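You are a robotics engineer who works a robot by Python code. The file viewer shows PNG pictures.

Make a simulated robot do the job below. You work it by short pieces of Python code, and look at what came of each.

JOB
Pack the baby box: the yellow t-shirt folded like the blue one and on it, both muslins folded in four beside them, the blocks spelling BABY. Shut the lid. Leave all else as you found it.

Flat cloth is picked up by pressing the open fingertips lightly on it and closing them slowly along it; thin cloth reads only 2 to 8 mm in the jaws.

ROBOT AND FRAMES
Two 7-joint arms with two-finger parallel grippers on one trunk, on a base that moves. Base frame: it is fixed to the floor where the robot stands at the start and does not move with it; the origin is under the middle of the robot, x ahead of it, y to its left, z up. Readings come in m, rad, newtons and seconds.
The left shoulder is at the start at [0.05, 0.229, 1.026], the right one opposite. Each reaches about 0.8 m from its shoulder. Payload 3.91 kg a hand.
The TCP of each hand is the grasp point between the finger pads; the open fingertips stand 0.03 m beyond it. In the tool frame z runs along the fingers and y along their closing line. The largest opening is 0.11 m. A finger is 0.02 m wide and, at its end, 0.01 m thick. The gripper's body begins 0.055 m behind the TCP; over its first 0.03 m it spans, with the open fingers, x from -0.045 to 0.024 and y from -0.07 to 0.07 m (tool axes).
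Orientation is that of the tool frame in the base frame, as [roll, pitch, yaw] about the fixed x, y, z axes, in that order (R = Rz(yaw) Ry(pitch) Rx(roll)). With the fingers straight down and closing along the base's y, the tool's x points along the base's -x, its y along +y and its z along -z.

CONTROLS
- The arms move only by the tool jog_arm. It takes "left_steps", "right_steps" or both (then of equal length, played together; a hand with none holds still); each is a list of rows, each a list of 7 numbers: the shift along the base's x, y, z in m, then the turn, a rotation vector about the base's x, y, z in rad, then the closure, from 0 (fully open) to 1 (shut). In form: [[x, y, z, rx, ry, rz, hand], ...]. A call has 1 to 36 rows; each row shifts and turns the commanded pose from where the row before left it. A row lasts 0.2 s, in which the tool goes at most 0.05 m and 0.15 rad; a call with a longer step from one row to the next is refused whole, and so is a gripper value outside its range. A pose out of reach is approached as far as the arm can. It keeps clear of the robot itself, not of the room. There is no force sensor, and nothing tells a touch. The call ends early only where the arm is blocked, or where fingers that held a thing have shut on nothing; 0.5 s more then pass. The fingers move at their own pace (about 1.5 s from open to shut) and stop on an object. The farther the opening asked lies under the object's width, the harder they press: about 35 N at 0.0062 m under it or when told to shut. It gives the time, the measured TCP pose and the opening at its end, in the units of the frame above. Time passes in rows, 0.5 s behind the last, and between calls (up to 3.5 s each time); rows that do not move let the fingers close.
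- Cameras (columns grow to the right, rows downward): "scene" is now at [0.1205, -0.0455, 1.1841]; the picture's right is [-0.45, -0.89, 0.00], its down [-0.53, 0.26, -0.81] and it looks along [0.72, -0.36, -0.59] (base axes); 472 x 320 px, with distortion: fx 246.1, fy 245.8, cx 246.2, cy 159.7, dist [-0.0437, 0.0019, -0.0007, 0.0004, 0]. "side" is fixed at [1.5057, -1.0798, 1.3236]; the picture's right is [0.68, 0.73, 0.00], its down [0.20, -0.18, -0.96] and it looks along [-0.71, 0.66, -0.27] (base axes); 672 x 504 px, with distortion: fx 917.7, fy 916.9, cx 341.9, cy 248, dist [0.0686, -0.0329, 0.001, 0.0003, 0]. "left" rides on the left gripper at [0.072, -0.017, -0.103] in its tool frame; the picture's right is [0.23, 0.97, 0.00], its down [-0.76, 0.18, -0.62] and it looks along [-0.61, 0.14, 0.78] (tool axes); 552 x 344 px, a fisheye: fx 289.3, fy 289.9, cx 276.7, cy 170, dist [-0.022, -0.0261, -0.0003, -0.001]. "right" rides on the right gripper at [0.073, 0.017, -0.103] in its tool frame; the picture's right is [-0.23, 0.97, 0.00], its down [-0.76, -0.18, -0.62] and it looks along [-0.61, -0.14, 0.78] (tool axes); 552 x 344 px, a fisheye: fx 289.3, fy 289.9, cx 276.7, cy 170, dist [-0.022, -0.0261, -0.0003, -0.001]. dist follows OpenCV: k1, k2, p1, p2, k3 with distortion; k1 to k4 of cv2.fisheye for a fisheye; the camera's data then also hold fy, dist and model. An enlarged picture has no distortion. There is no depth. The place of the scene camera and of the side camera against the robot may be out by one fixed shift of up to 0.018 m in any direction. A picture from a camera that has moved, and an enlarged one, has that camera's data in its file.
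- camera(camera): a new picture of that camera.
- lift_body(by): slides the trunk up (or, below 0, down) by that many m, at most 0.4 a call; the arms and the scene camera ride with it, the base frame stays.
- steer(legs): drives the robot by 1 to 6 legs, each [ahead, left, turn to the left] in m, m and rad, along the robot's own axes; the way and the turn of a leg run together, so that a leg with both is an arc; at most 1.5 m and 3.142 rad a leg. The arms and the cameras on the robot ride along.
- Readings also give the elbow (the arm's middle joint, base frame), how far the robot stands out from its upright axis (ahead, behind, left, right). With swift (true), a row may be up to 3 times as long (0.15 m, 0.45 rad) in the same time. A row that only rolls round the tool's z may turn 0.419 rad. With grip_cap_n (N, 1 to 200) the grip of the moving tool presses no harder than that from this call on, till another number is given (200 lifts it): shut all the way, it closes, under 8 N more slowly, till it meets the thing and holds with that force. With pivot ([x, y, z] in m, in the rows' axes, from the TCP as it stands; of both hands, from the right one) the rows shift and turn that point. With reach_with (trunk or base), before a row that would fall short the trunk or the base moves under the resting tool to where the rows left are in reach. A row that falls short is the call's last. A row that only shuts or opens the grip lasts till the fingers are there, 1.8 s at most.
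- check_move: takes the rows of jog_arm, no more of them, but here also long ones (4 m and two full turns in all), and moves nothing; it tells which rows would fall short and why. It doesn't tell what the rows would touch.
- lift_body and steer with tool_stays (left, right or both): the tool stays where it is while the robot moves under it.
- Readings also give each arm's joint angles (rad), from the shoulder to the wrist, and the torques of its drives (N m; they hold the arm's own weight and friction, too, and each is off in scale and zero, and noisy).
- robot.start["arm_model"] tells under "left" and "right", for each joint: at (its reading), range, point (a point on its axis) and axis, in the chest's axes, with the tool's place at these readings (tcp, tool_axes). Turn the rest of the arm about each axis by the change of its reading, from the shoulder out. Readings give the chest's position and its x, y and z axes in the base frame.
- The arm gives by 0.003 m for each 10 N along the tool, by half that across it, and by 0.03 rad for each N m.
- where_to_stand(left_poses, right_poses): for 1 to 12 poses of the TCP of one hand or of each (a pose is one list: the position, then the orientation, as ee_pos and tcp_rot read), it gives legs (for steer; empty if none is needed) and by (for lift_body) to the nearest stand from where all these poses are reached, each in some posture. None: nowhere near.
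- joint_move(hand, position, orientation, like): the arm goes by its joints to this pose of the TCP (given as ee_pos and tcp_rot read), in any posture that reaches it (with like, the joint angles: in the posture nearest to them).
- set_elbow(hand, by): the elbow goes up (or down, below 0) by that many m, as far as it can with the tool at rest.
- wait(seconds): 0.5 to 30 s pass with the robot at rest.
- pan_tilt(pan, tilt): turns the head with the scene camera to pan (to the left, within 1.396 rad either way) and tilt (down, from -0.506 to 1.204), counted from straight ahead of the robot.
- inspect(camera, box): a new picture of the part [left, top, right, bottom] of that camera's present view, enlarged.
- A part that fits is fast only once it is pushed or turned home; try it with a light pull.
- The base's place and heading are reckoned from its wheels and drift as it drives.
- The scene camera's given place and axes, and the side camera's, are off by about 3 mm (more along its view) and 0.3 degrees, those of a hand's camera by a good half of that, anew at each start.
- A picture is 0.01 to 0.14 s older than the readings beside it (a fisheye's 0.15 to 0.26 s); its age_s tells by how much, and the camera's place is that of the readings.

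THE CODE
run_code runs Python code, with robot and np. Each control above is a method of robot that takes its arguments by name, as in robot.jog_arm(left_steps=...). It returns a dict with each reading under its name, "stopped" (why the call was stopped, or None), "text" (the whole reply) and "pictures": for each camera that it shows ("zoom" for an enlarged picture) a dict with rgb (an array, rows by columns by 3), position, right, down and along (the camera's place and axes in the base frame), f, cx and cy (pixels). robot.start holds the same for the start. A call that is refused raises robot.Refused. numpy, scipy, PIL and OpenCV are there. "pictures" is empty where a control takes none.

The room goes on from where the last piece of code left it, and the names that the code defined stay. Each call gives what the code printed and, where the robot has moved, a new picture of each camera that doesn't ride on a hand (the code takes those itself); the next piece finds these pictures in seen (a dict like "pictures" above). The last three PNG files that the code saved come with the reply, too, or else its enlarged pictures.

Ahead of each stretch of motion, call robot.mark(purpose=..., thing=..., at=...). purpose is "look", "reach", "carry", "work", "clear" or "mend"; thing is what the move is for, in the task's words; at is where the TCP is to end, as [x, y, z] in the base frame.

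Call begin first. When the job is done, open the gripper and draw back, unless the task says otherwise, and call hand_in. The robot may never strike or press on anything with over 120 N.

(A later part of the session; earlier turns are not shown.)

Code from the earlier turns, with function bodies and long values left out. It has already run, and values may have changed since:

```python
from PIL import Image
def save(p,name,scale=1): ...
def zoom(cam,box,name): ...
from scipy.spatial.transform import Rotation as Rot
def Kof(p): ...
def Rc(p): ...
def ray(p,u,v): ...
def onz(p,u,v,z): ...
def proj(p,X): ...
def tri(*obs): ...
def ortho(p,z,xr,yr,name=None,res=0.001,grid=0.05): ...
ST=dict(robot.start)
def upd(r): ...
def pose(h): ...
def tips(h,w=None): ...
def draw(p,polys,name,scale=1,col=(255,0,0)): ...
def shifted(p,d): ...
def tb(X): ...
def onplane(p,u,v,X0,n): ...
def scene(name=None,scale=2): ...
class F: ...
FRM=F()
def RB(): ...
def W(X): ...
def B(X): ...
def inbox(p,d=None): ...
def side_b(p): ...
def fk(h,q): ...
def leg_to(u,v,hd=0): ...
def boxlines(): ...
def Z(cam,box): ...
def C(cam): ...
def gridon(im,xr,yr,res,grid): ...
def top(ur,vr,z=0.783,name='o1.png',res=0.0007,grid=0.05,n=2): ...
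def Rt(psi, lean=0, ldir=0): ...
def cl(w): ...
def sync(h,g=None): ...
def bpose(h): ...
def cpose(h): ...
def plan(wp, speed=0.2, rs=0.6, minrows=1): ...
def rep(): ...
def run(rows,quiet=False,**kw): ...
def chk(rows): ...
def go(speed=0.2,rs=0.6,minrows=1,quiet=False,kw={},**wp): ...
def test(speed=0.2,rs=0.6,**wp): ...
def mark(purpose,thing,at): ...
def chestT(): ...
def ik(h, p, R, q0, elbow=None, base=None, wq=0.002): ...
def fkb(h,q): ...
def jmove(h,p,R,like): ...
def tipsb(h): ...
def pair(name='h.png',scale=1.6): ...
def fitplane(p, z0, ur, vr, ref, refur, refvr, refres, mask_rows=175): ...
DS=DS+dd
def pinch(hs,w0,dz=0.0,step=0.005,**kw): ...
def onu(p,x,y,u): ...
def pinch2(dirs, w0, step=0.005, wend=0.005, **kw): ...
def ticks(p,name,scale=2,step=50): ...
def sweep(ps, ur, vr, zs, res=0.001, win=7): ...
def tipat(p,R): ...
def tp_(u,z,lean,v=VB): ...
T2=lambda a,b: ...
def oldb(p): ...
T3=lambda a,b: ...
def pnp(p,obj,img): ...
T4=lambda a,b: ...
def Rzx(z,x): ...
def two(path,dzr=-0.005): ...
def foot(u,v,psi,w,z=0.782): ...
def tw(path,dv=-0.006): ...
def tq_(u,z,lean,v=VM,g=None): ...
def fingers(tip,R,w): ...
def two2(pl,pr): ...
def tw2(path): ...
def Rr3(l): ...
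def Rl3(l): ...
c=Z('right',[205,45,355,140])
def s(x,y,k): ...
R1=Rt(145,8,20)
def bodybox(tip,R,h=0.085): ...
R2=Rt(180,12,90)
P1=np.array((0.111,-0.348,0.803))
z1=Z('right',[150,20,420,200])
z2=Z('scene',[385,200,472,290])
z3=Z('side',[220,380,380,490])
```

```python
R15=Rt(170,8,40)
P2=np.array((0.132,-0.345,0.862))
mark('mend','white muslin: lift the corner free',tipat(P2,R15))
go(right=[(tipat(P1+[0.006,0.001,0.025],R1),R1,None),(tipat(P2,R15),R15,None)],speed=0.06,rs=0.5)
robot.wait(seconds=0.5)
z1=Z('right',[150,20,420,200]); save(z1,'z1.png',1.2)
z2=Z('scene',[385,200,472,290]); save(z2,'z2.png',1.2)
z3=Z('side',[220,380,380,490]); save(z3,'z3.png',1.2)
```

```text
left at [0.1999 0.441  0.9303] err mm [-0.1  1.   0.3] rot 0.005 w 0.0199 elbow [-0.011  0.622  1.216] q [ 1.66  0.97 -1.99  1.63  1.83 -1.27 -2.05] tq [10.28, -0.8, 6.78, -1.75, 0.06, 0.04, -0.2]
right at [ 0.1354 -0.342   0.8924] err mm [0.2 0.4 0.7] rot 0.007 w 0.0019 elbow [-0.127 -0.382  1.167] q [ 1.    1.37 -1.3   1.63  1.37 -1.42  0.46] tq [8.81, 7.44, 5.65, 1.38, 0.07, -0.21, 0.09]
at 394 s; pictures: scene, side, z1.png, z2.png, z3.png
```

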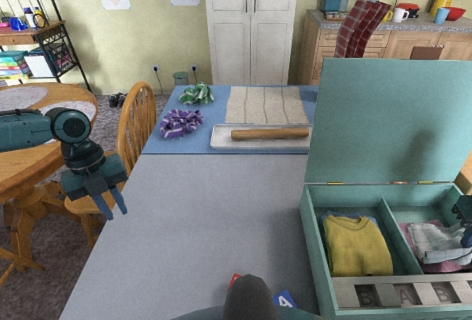

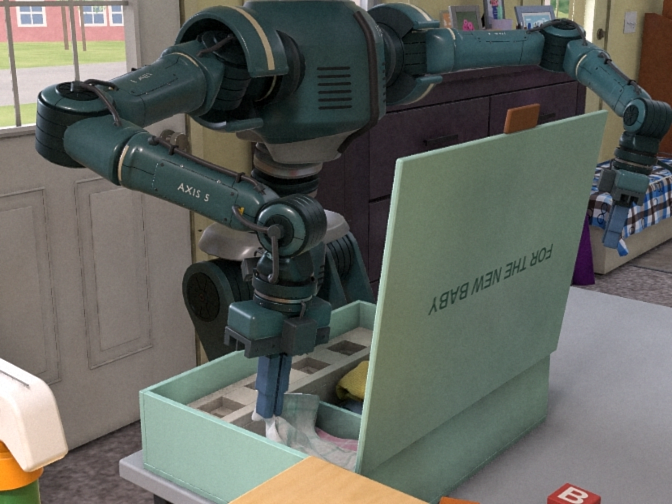

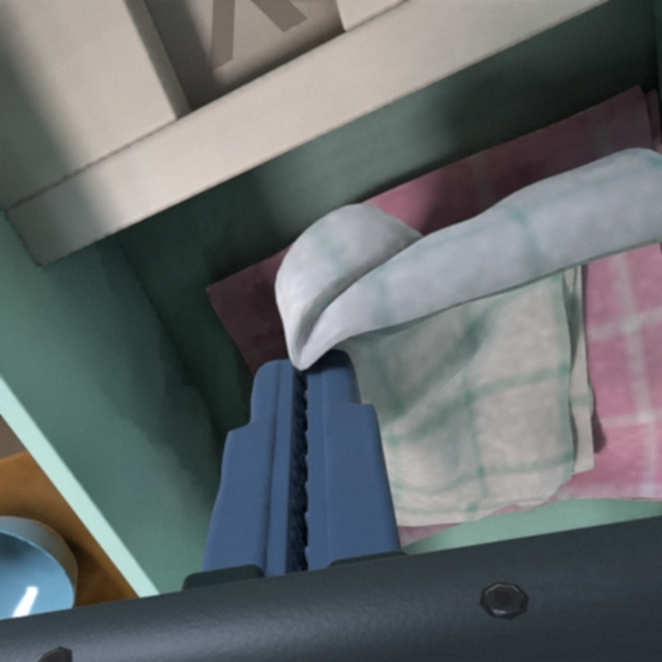

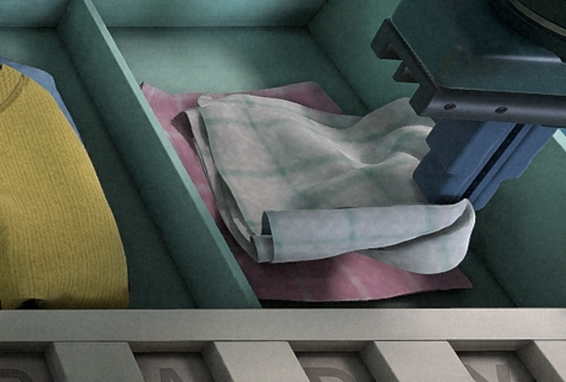

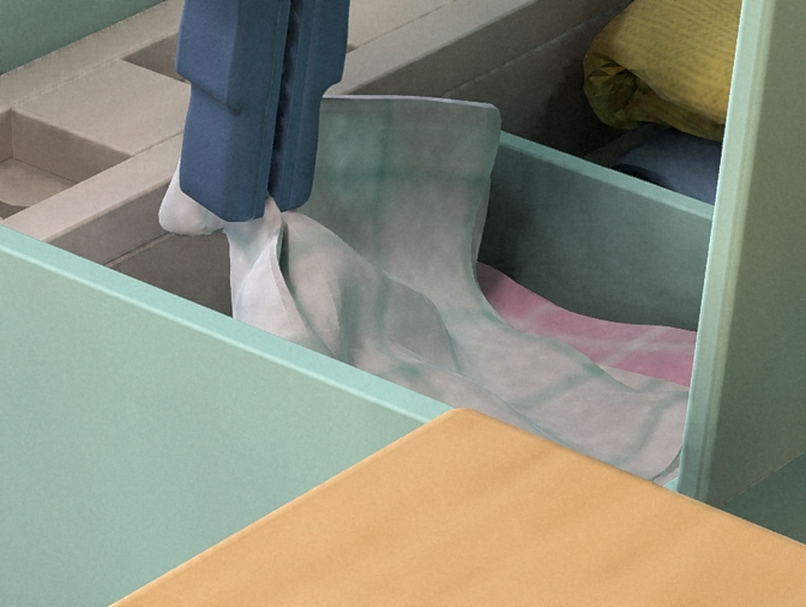

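```python
R3=Rt(170,8,180)
P3=np.array((0.262,-0.345,0.955))
wp=[(tipat((0.185,-0.345,0.908),Rt(170,3,90)),Rt(170,3,90),None),(tipat((0.232,-0.345,0.94),R3),R3,None),(tipat(P3,R3),R3,None)]
t=test(right=wp)
mark('mend','white muslin: lift to lay it further back',tipat(P3,R3))
if 'every row' in t:
    go(right=wp,speed=0.08)
    robot.wait(seconds=0.5)
z1=Z('right',[150,20,450,230]); save(z1,'z1.png',1.2)
z2=Z('scene',[370,150,472,280]); save(z2,'z2.png',1.6)
```

```text
4 rows: every row is in reach
left at [0.1999 0.4409 0.9304] err mm [-0.1  0.9  0.4] rot 0.005 w 0.0199 elbow [-0.011  0.622  1.216] q [ 1.66  0.98 -1.99  1.63  1.83 -1.27 -2.05] tq [9.78, -0.86, 6.81, -1.75, 0.05, -0.05, -0.19]
right at [ 0.2581 -0.3448  0.9855] err mm [0.3 0.2 0.8] rot 0.004 w 0.0019 elbow [-0.068 -0.362  1.169] q [ 1.24  1.18 -1.21  1.33  1.42 -1.46  0.3 ] tq [11.55, 4.6, 5.89, 2.14, 0.07, 0.18, 0.1]
at 397 s; pictures: scene, side, z1.png, z2.png
```

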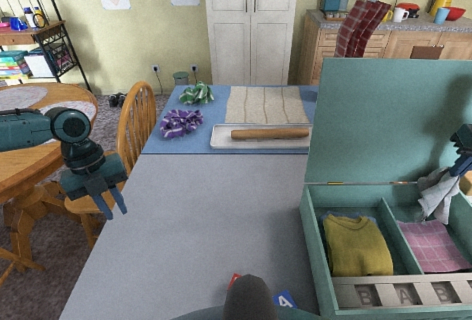

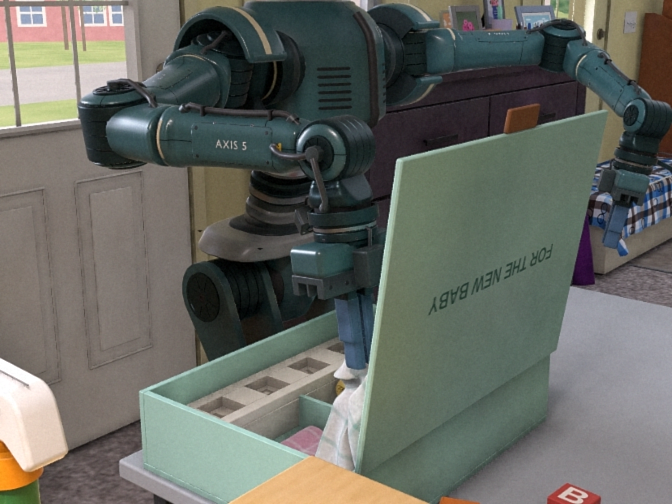

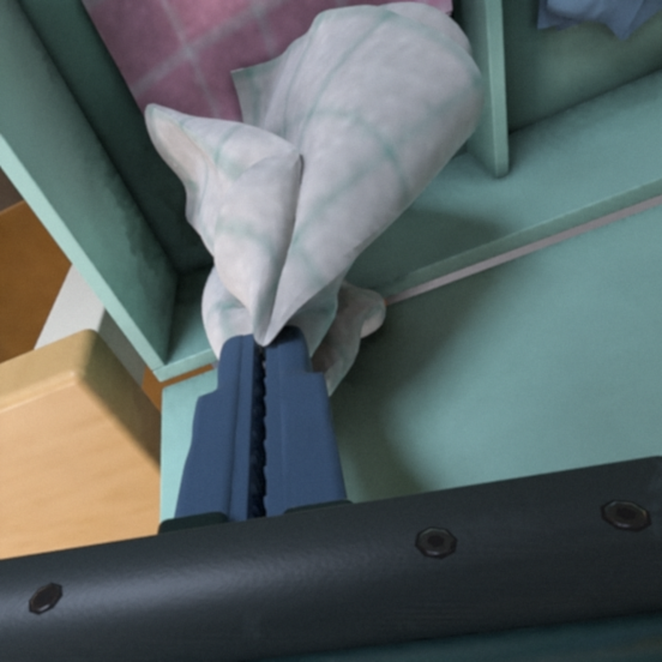

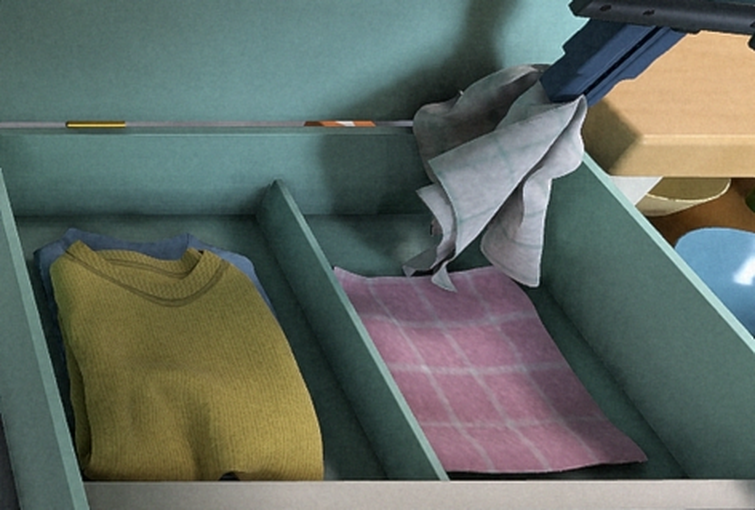

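```python
z2=Z('scene',[405,155,472,232]); save(z2,'z2.png',1.8)
z3=Z('side',[290,330,400,490]); save(z3,'z3.png',1.6)
z1=Z('right',[190,0,390,190]); save(z1,'z1.png',1.5)
print(z1['rgb'].shape,z2['rgb'].shape,z3['rgb'].shape)
```

```text
(552, 552, 3) (319, 472, 3) (506, 672, 3)
at 397 s; pictures: z2.png, z3.png, z1.png
```

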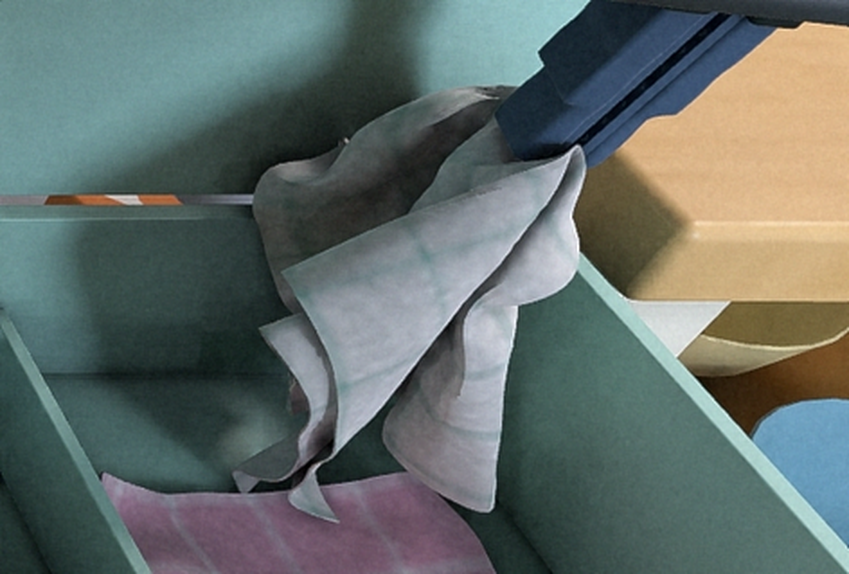

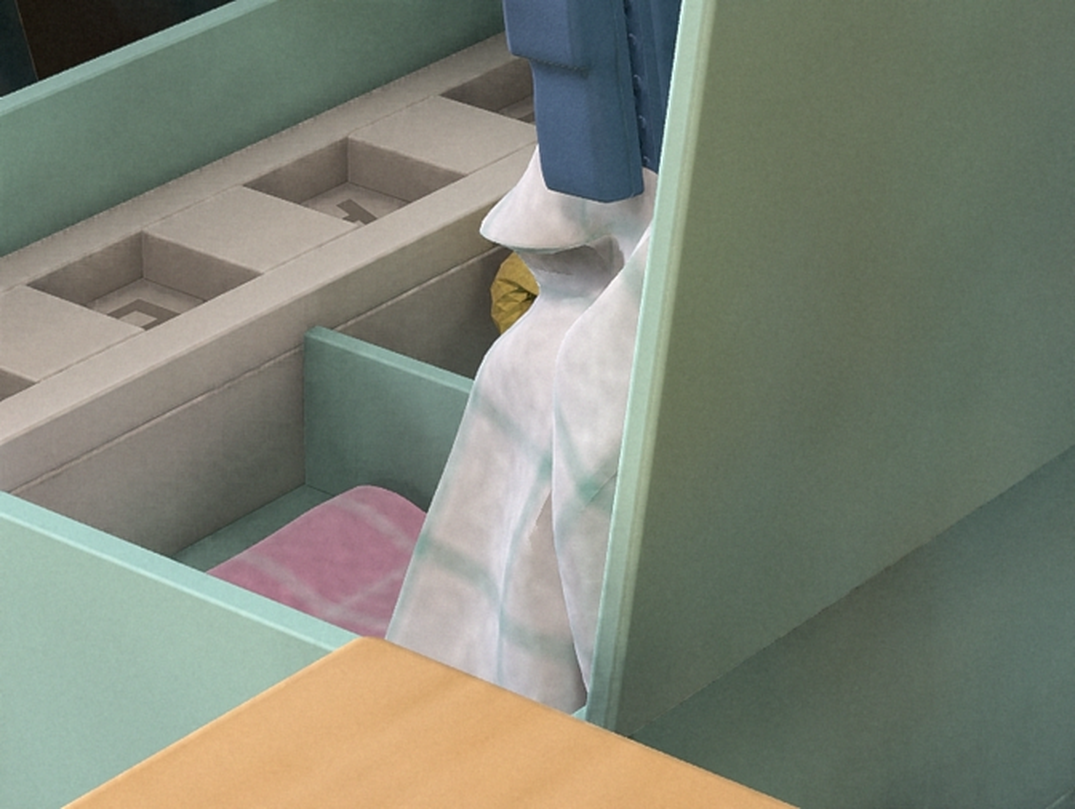

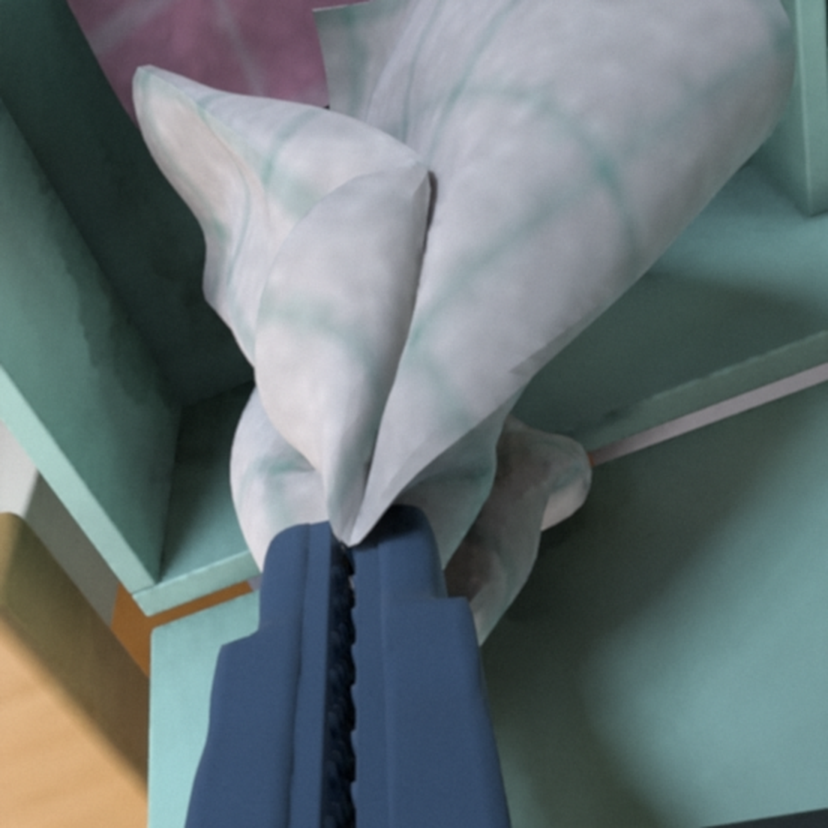

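```python
print('bottom far-right corner',tri((z2,*s(494,511,1.8)),(z1,*s(143,70,1.5))))
print('flap tip',tri((z2,*s(560,292,1.8)),(z1,*s(430,178,1.5)),(z3,*s(483,232,1.6))))
print('far-left corner',tri((z2,*s(339,521,1.8)),(z1,*s(314,9,1.5))))
print('top lobe',tri((z2,*s(258,190,1.8)),(z1,*s(588,470,1.5))))
zf=Z('right',[230,-0,460,150]); save(zf,'zf.png',1.5)
full=C('right'); save(full,'r.png',2)
```

```text
bottom far-right corner (array([ 0.2121, -0.3636,  0.8295]), [0.002, 0.002])
flap tip (array([ 0.2199, -0.3219,  0.9347]), [0.0052, 0.0064, 0.0048])
far-left corner (array([ 0.2212, -0.3265,  0.8081]), [0.0028, 0.0028])
top lobe (array([ 0.3066, -0.3031,  0.8896]), [0.0017, 0.0017])
at 397 s; pictures: zf.png, r.png
```

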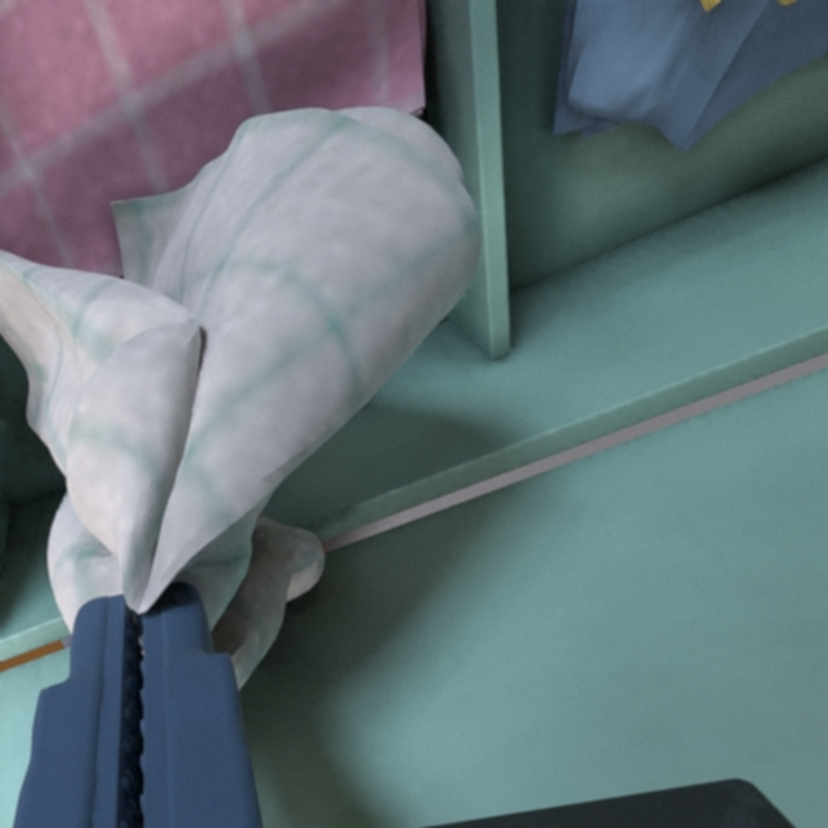

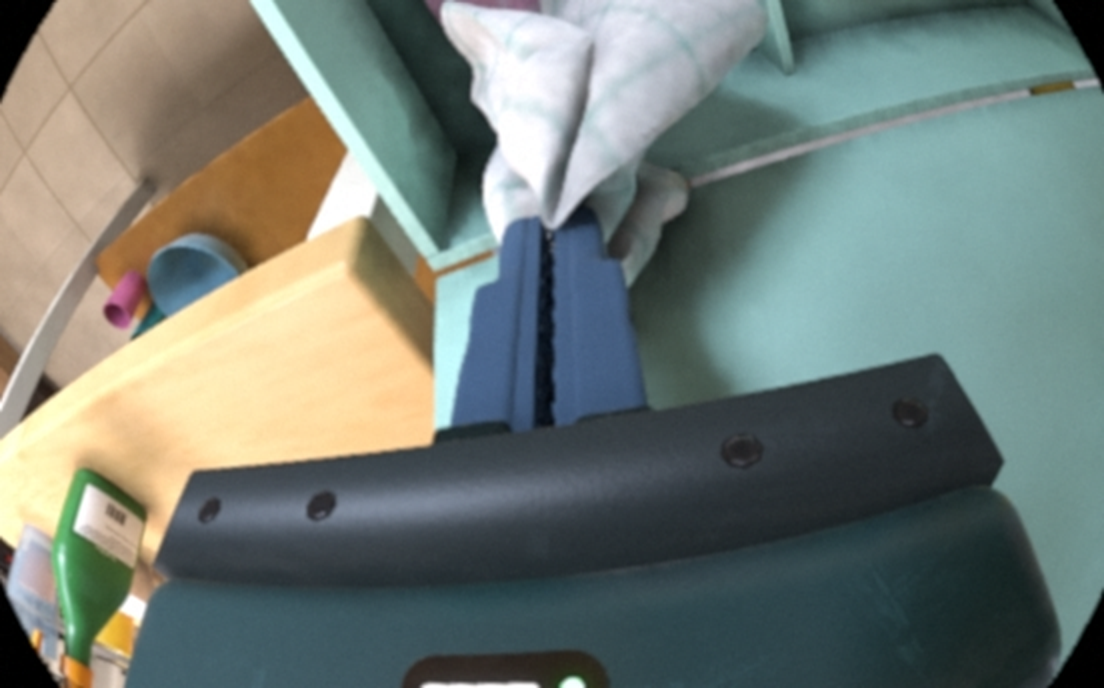

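```python
def Rl(psi,lu,lv):
    # wrist leans lu deg toward +u and lv deg toward +v
    return Rot.from_rotvec(np.radians(lu)*np.array([0,1,0])).as_matrix()@Rot.from_rotvec(np.radians(lv)*np.array([-1,0,0])).as_matrix()@Rt(psi)
for base in [(-0.35,-0.22,0,1.206),(-0.34,-0.27,0,1.206)]:
    print(base)
    q=np.array(ST['left_joint angles'])
    for tip,R in [((0.10,0.0,0.98),Rl(70,0,25)),((0.14,-0.27,0.95),Rl(90,0,35)),((0.275,-0.255,0.95),Rl(90,-25,15)),((0.13,-0.255,0.81),Rl(90,10,15)),((0.08,0.17,0.785),Rt(0)),((0.045,-0.09,0.84),Rt(0))]:
        q,e,pts=ik('left',tipat(tip,R),R,q,base=base); print('L',tip,q.round(2),round(e,4),pts[3].round(2))
    q=np.array(ST['right_joint angles'])
    for tip,R in [((0.14,-0.36,1.0),Rt(160)),((0.14,-0.37,0.95),Rl(270,0,-10)),((0.275,-0.37,0.95),Rl(270,-25,0)),((0.13,-0.37,0.81),Rl(270,10,0))]:
        q,e,pts=ik('right',tipat(tip,R),R,q,base=base); print('R',tip,q.round(2),round(e,4),pts[3].round(2))
print(leg_to(-0.35,0.03), leg_to(-0.35,-0.22))
```

```text
(-0.35, -0.22, 0, 1.206)
L (0.1, 0.0, 0.98) [ 1.78  1.07 -1.92  1.8   2.   -1.11 -1.32] 0.0 [-0.14  0.27  1.23]
L (0.14, -0.27, 0.95) [ 1.63  0.37 -1.9   1.51  2.03 -0.75 -0.67] 0.0 [-0.    0.1   1.22]
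L (0.275, -0.255, 0.95) [ 1.75  0.09 -2.11  1.17  1.69 -0.72 -0.51] 0.0 [0.01 0.02 1.25]
L (0.13, -0.255, 0.81) [ 1.43  0.09 -2.01  1.08  2.   -1.   -0.71] 0.0 [0.01 0.02 1.15]
L (0.08, 0.17, 0.785) [ 1.6   1.04 -2.29  1.57  1.58 -0.88 -2.61] 0.0 [-0.13  0.27  1.2 ]
L (0.045, -0.09, 0.84) [ 1.64  0.55 -2.15  1.9   1.44 -1.04 -1.78] 0.0 [-0.03  0.16  1.21]
R (0.14, -0.36, 1.0) [ 1.4   0.57 -1.29  1.62  1.43 -1.76  1.37] 0.0 [-0.03 -0.6   1.16]
R (0.14, -0.37, 0.95) [ 1.29  0.7  -1.31  1.65  1.47 -1.53 -0.65] 0.0 [-0.06 -0.63  1.14]
R (0.275, -0.37, 0.95) [ 1.36  0.52 -1.42  1.4   1.04 -1.3  -0.66] 0.0 [-0.03 -0.59  1.15]
R (0.13, -0.37, 0.81) [ 1.14  0.49 -1.46  1.31  1.35 -1.5  -0.75] 0.0 [-0.04 -0.58  1.09]
(-0.34, -0.27, 0, 1.206)
L (0.1, 0.0, 0.98) [ 1.79  1.19 -1.92  1.79  2.01 -1.18 -1.45] 0.0 [-0.16  0.24  1.23]
L (0.14, -0.27, 0.95) [ 1.65  0.53 -1.91  1.62  2.03 -0.75 -0.72] 0.0 [-0.01  0.1   1.22]
L (0.275, -0.255, 0.95) [ 1.77  0.25 -2.1   1.33  1.61 -0.71 -0.49] 0.0 [0.01 0.02 1.26]
L (0.13, -0.255, 0.81) [ 1.45  0.25 -2.02  1.25  1.95 -0.97 -0.71] 0.0 [0.01 0.02 1.16]
L (0.08, 0.17, 0.785) [ 1.55  1.14 -2.22  1.51  1.6  -0.9  -2.78] 0.0001 [-0.15  0.23  1.19]
L (0.045, -0.09, 0.84) [ 1.6   0.75 -2.11  1.98  1.37 -1.09 -1.87] 0.0 [-0.05  0.16  1.2 ]
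R (0.14, -0.36, 1.0) [ 1.41  0.45 -1.3   1.61  1.43 -1.77  1.47] 0.0 [-0.01 -0.62  1.16]
R (0.14, -0.37, 0.95) [ 1.31  0.59 -1.34  1.66  1.45 -1.52 -0.53] 0.0 [-0.03 -0.66  1.14]
R (0.275, -0.37, 0.95) [ 1.39  0.42 -1.47  1.4   1.03 -1.33 -0.55] 0.0 [-0.   -0.61  1.15]
R (0.13, -0.37, 0.81) [ 1.15  0.38 -1.49  1.31  1.35 -1.5  -0.65] 0.0 [-0.02 -0.6   1.09]
[-0.10176252461291954, -0.11670224811774613, -0.0012071061132810923] [-0.10191341287708129, -0.3667022177613877, -0.0012071061132810923]
at 397 s; pictures: none, as the robot has not moved
```

```python
sd=C('side')
def sq(u,v,z,h=0.3): return [(u-h,v-h,z),(u+h,v-h,z),(u+h,v+h,z),(u-h,v+h,z),(u-h,v-h,z)]
def dens(P,n=10):
    P=np.array(P,float); return np.concatenate([np.linspace(a,b,n) for a,b in zip(P[:-1],P[1:])])
print(sd['position'])
draw(sd,[dens(sq(-0.35,-0.23,0.3)),dens(sq(-0.35,-0.23,0.8))],'sd.png',1.5)
s0=robot.start['pictures']
print(s0.keys())
Image.fromarray(np.asarray(s0['side']['rgb']).astype(np.uint8)).save('s0.png')
Image.fromarray(np.asarray(s0['scene']['rgb']).astype(np.uint8)).resize((944,640),Image.LANCZOS).save('s1.png')
print(B([0,0,0]))
```

```text
[ 0.78726807 -1.01987505  1.32083483]
dict_keys(['scene', 'right', 'left', 'side'])
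[-0.53184392  0.26703079  0.        ]
at 397 s; pictures: sd.png, s0.png, s1.png
```

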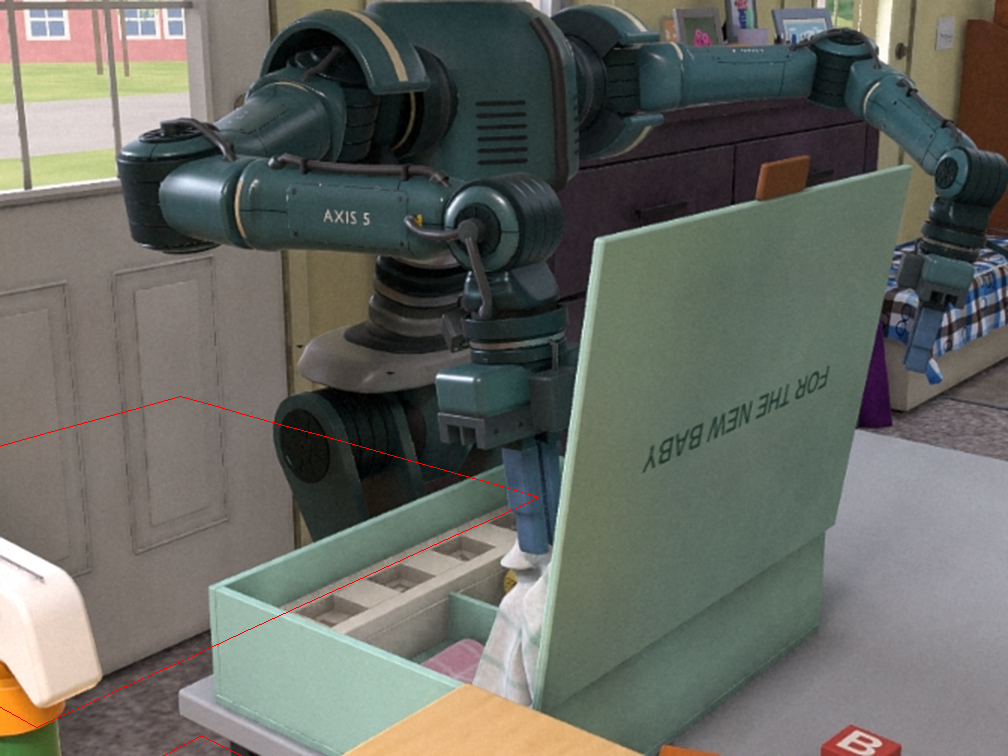

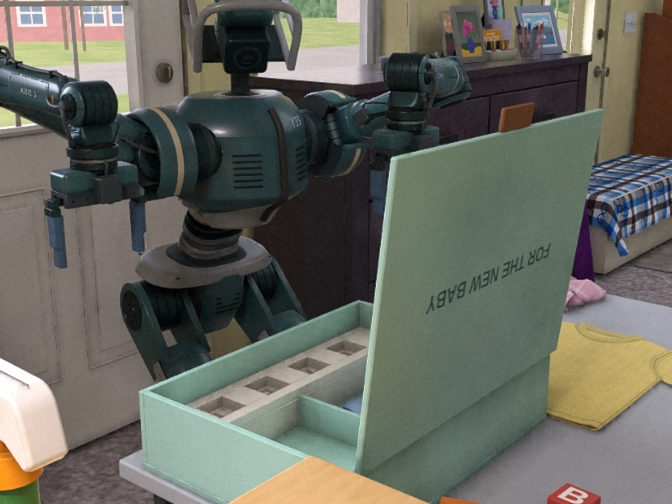

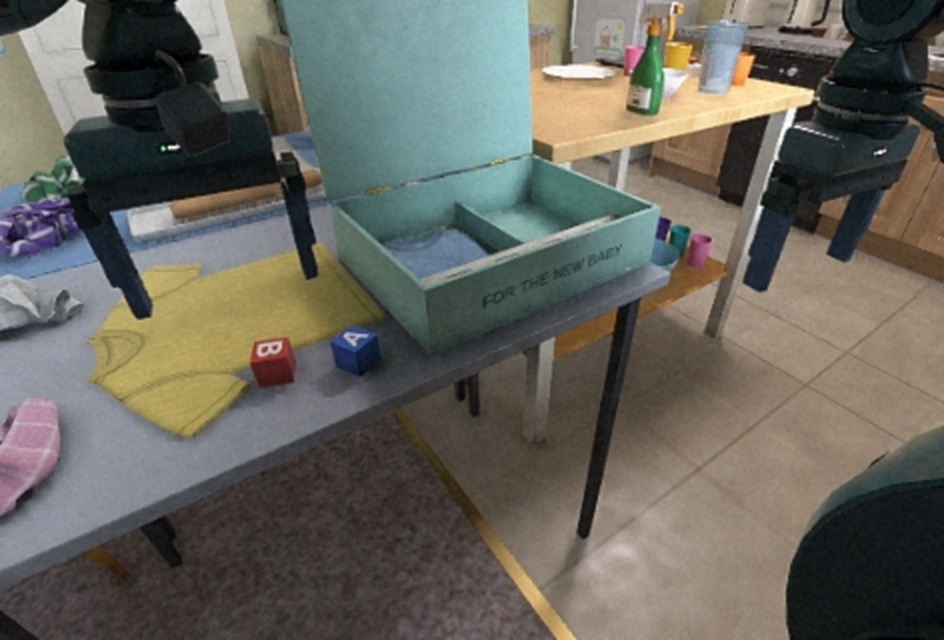

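```python
print('door foot',onz(sd,100/1.5,675/1.5,0.0))
R4=Rt(160); P4=np.array((0.15,-0.36,1.0))
mark('mend','white muslin: bring it where both hands can take its fold',tipat(P4,R4))
go(right=[(tipat((0.24,-0.349,0.985),R3),R3,None),(tipat(P4,R4),R4,None)],speed=0.12)
l1=leg_to(-0.35,0.03); l2=leg_to(-0.35,-0.23)
r=upd(robot.steer(legs=[[l1[0],l1[1],0],[l2[0]-l1[0],l2[1]-l1[1],0]],tool_stays='right'))
print(r['stopped'], r['text'][:300])
sync('left'); sync('right'); rep()
x,y,t=ST['robot x, y, heading']; print(B([x,y,0]),t-FRM.th)
draw(C('scene'),boxlines(),'sc.png',2)
```

```text
door foot [-1.41404604  0.41472266  0.        ]
left at [0.1999 0.441  0.9303] err mm [-0.1  1.   0.3] rot 0.005 w 0.0199 elbow [-0.011  0.622  1.216] q [ 1.66  0.98 -1.99  1.63  1.83 -1.27 -2.05] tq [10.46, -0.41, 6.51, -1.87, 0.0, 0.0, -0.21]
right at [ 0.1501 -0.3603  1.0304] err mm [ 0.1 -0.3  0.4] rot 0.004 w 0.0019 elbow [-0.149 -0.389  1.197] q [ 1.23  1.47 -1.15  1.64  1.54 -1.65  0.51] tq [7.83, 4.58, 5.54, 0.66, -0.02, -0.16, 0.16]
None time_s: 408.1
left_ee_pos: [0.6526, -0.1236, 0.9305]
left_tcp_rot: [3.086, 0.206, 0.654]
left_gripper_width: 0.0199
left_joint angles: [1.665, 0.976, -1.988, 1.634, 1.826, -1.269, -2.051]
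left_joint torques: [10.03, -0.59, 6.44, -1.49, 0.07, -0.03, -0.17]
left_elbow: [0.4188, 0.027, 1.2159]
right_ee
left at [0.0959 0.0499 0.9305] err mm [0. 0. 0.] rot 0.000 w 0.0199 elbow [-0.114  0.233  1.216] q [ 1.66  0.98 -1.99  1.63  1.83 -1.27 -2.05] tq [10.03, -0.59, 6.44, -1.49, 0.07, -0.03, -0.17]
right at [ 0.149  -0.3711  1.0304] err mm [0. 0. 0.] rot 0.000 w 0.0019 elbow [-0.029 -0.605  1.161] q [ 1.39  0.5  -1.26  1.54  1.4  -1.78  1.34] tq [15.55, 0.33, 5.6, 2.18, 0.08, 0.07, 0.01]
[-0.35558319 -0.2396512   0.        ] 0.0002071061132810914
at 408 s; pictures: scene, side, sc.png
```

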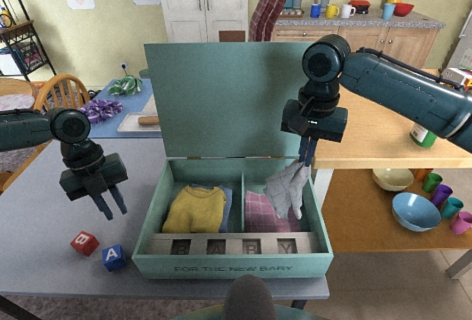

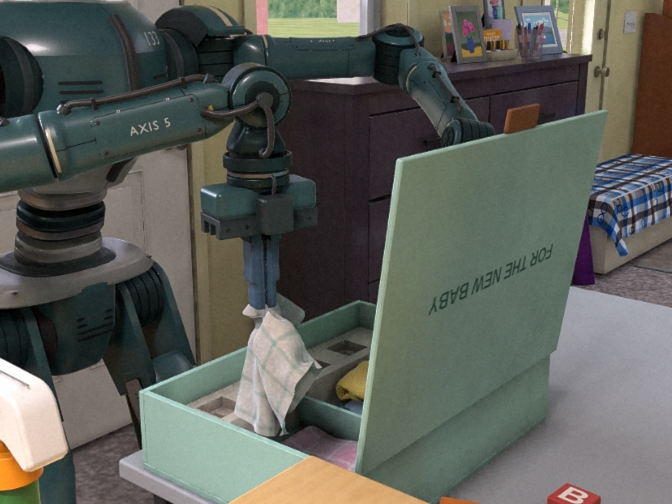

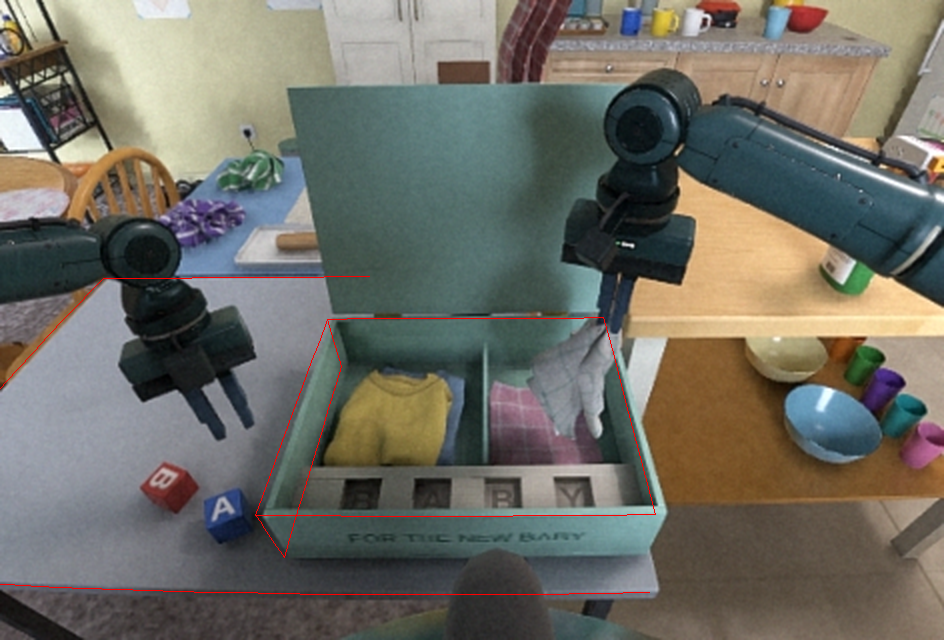

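```python
print(DS,FRM.o,FRM.th)
ca=Z('scene',[118,240,168,290]); cb=Z('scene',[295,240,345,290]); cc=Z('scene',[140,135,190,185])
for p_,n in((ca,'ca.png'),(cb,'cb.png'),(cc,'cc.png')): draw(p_,boxlines(),n,2)
```

```text
[-0.01162467  0.00118348 -0.00276517] [ 0.56499502 -0.18693321  0.        ] 0.1457928938867189
at 409 s; pictures: ca.png, cb.png, cc.png
```

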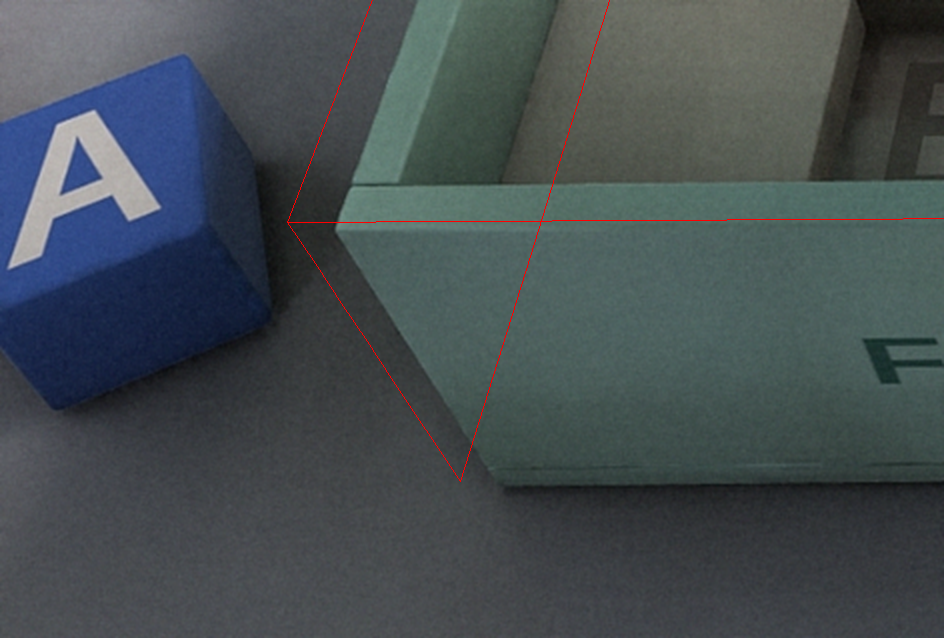

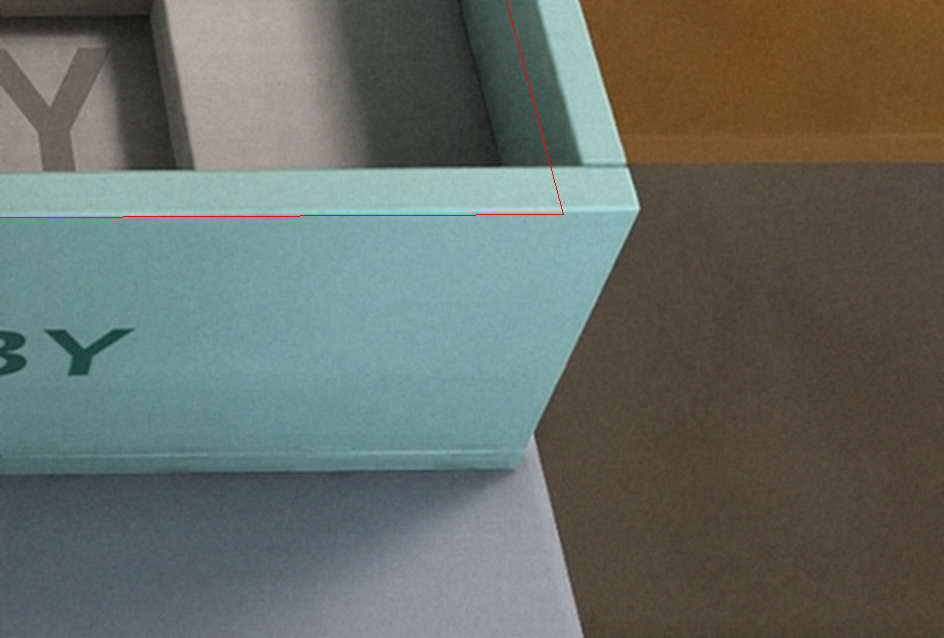

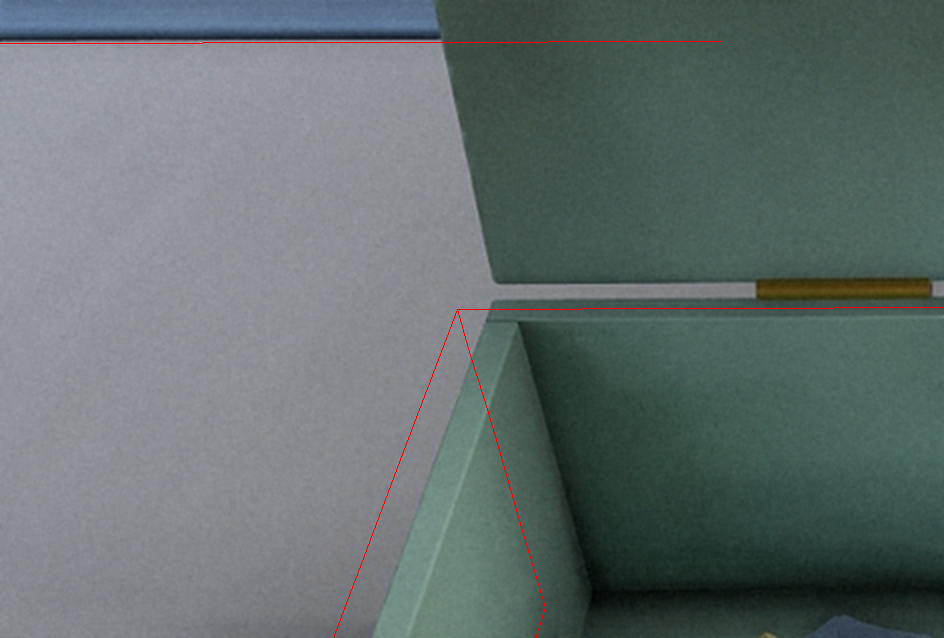

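```python
A_=[onz(ca,*s(335,231,2),.88),onz(ca,*s(503,488,2),.78),onz(cb,*s(641,210,2),.88),onz(cb,*s(515,469,2),.78),onz(cc,*s(493,299,2),.88)]
print(np.round(A_,4))
print(ca['position'])
```

```text
[[-1.500e-03 -8.300e-03  8.800e-01]
 [-1.200e-03 -8.300e-03  7.800e-01]
 [ 7.000e-04 -4.178e-01  8.800e-01]
 [ 1.400e-03 -4.183e-01  7.800e-01]
 [ 3.065e-01 -7.400e-03  8.800e-01]]
[-0.23904622 -0.23878871  1.35233483]
at 409 s; pictures: none, as the robot has not moved
```

```python
FRM.o=W((-0.001,-0.008,0)); FRM.th+=0.004
def boxlines():
    o=[[0,0,.88],[0.307,0,.88],[0.307,-.41,.88],[0,-.41,.88],[0,0,.88],[0,0,.78],[0,-.41,.78],[0,-.41,.88]]
    return [dens(o,8)]
rep()
z2=Z('scene',[250,145,330,230]); save(z2,'z2.png',2)
z3=Z('side',[200,280,360,450]); save(z3,'z3.png',1.5)
z1=Z('right',[210,0,440,190]); save(z1,'z1.png',1.5)
```

```text
left at [0.0971 0.0575 0.9305] err mm [0. 0. 0.] rot 0.000 w 0.0199 elbow [-0.112  0.241  1.216] q [ 1.66  0.98 -1.99  1.63  1.83 -1.27 -2.05] tq [10.03, -0.59, 6.44, -1.49, 0.07, -0.03, -0.17]
right at [ 0.1485 -0.3637  1.0304] err mm [0. 0. 0.] rot 0.000 w 0.0019 elbow [-0.031 -0.597  1.161] q [ 1.39  0.5  -1.26  1.54  1.4  -1.78  1.34] tq [15.55, 0.33, 5.6, 2.18, 0.08, 0.07, 0.01]
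at 409 s; pictures: z2.png, z3.png, z1.png
```

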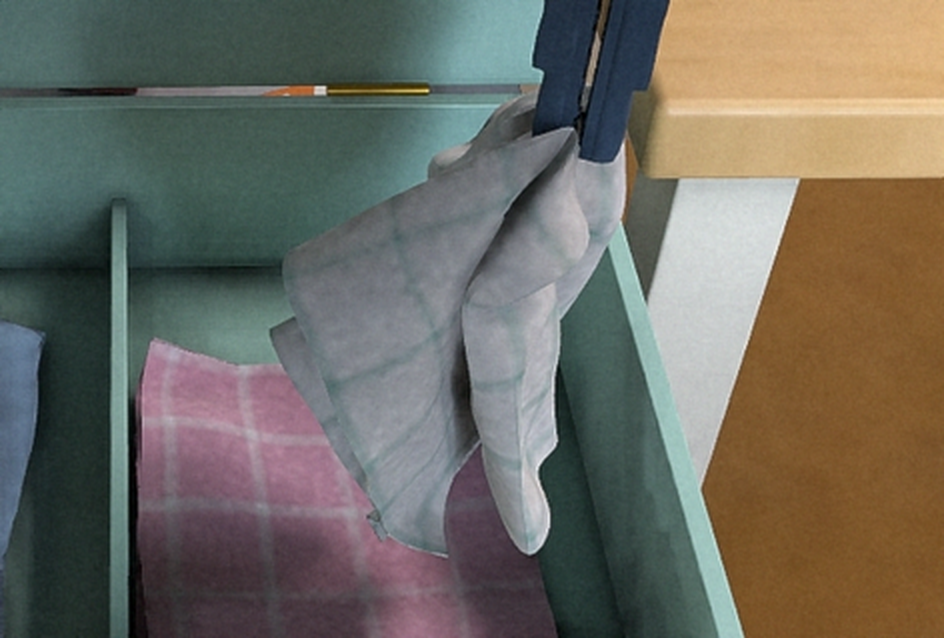

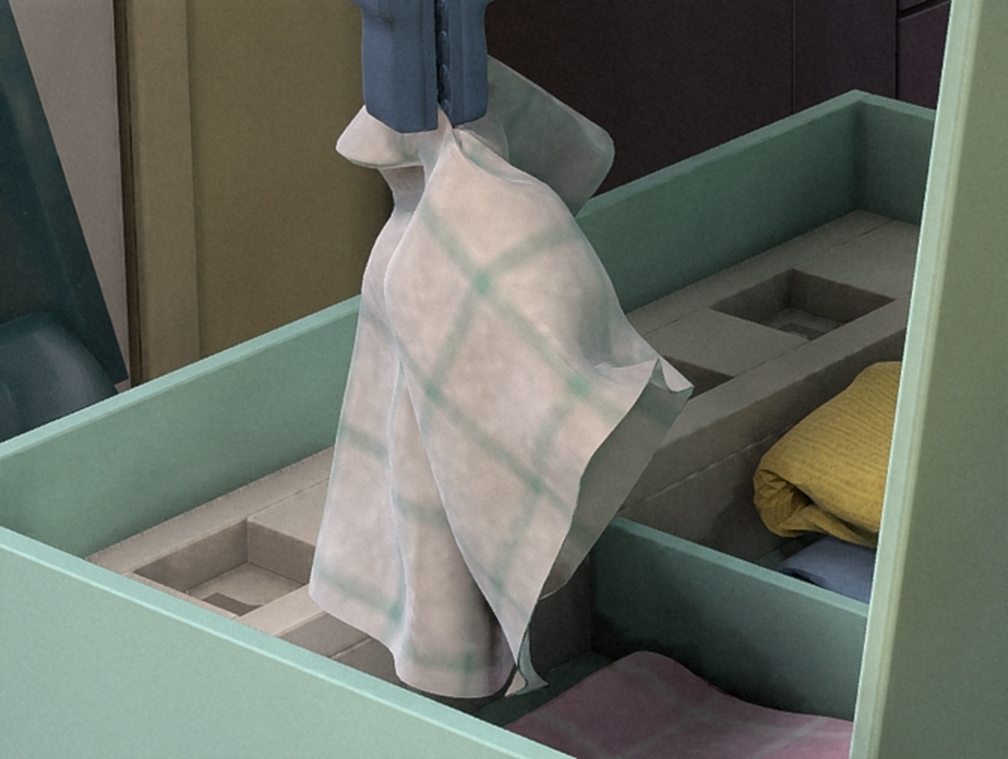

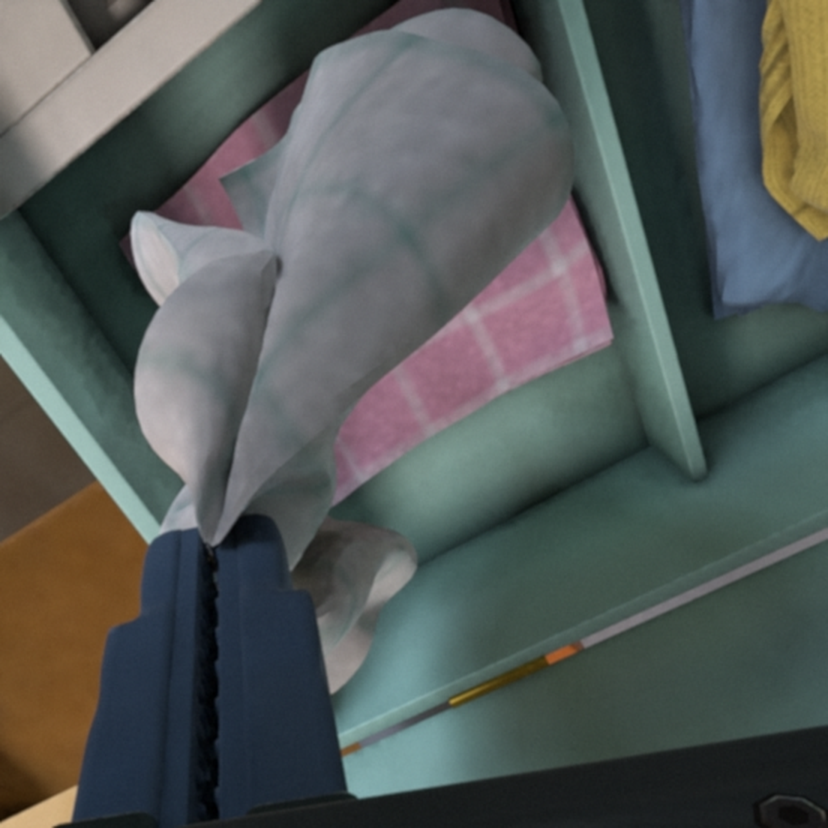

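```python
print('outer end',tri((z2,*s(285,258,2)),(z3,*s(610,140,1.5))), tri((z2,*s(285,258,2)),(z1,*s(555,110,1.5))))
print('inner end',tri((z2,*s(271,330,2)),(z1,*s(515,38,1.5))))
print('line3 on ridge',tri((z2,*s(385,203,2)),(z1,*s(440,290,1.5))))
print('cross front',tri((z2,*s(405,235,2)),(z1,*s(408,238,1.5))))
print('edge front',tri((z2,*s(330,385,2)),(z1,*s(318,65,1.5))))
print('ridge start',tri((z2,*s(572,128,2)),(z1,*s(213,540,1.5))))
print('finger tip', tri((z2,*s(598,160,2)),(z1,*s(172,535,1.5)),(z3,*s(400,132,1.5))))
zl=Z('left',[60,0,500,250]); save(zl,'zl.png',1.3)
```

```text
outer end (array([ 0.1329, -0.274 ,  0.9692]), [0.0006, 0.0006]) (array([ 0.1226, -0.2767,  0.9762]), [0.0039, 0.0039])
inner end (array([ 0.1135, -0.2735,  0.9559]), [0.0042, 0.0042])
line3 on ridge (array([ 0.1316, -0.3046,  0.99  ]), [0.0032, 0.0032])
cross front (array([ 0.1214, -0.3074,  0.9886]), [0.0013, 0.0013])
edge front (array([ 0.0994, -0.2964,  0.9469]), [0.0105, 0.0105])
ridge start (array([ 0.1355, -0.3535,  1.0167]), [0.0021, 0.0021])
finger tip (array([ 0.1415, -0.3636,  0.9981]), [0.001, 0.0045, 0.0036])
at 409 s; pictures: zl.png
```

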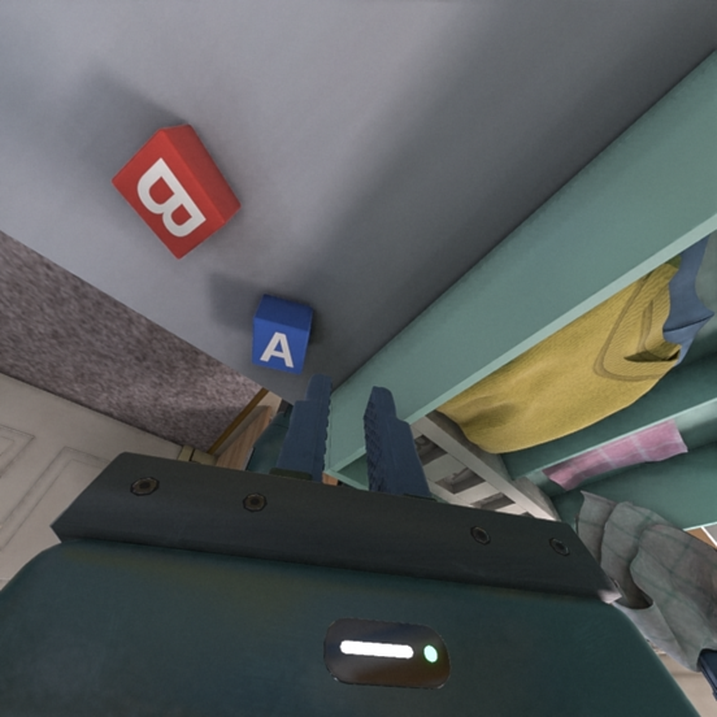

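```python
NB_L=Z('left',[140,20,270,150]); NA_L=Z('left',[200,110,290,200])
NB_S=Z('scene',[62,222,107,267]); NA_S=Z('scene',[92,235,137,280])
print([onz(z1,*s(x,y,1.5),0.96).round(3) for x,y in[(572,170),(318,65),(470,10),(470,305),(270,230)]])
RL1=Rl(95,0,42); TL=np.array((0.122,-0.303,0.9565))
pre=TL-0.075*RL1[:,2]
wl=[(tipat((0.10,0.02,0.965),Rl(50,3,20)),Rl(50,3,20),cl(0.04)),(tipat((0.115,-0.13,1.015),Rl(85,0,38)),Rl(85,0,38),cl(0.075)),(tipat(pre,RL1),RL1,None)]
print(test(left=wl+[(tipat(TL,RL1),RL1,None)]))
draw(z2,fingers(TL,RL1,0.075)+[bodybox(TL,RL1),bodybox(TL,RL1,0.115)],'z2.png',1.5)
draw(z3,fingers(TL,RL1,0.075)+[bodybox(TL,RL1),bodybox(TL,RL1,0.115)],'z3.png',1.2)
draw(z1,fingers(TL,RL1,0.075),'z1.png',1.2)
```

```text
[array([ 0.135, -0.276,  0.96 ]), array([ 0.096, -0.308,  0.96 ]), array([ 0.103, -0.283,  0.96 ]), array([ 0.145, -0.301,  0.96 ]), array([ 0.112, -0.327,  0.96 ])]
14 rows: every row is in reach
every row is in reach
at 409 s; pictures: scene, side, z2.png, z3.png, z1.png
```

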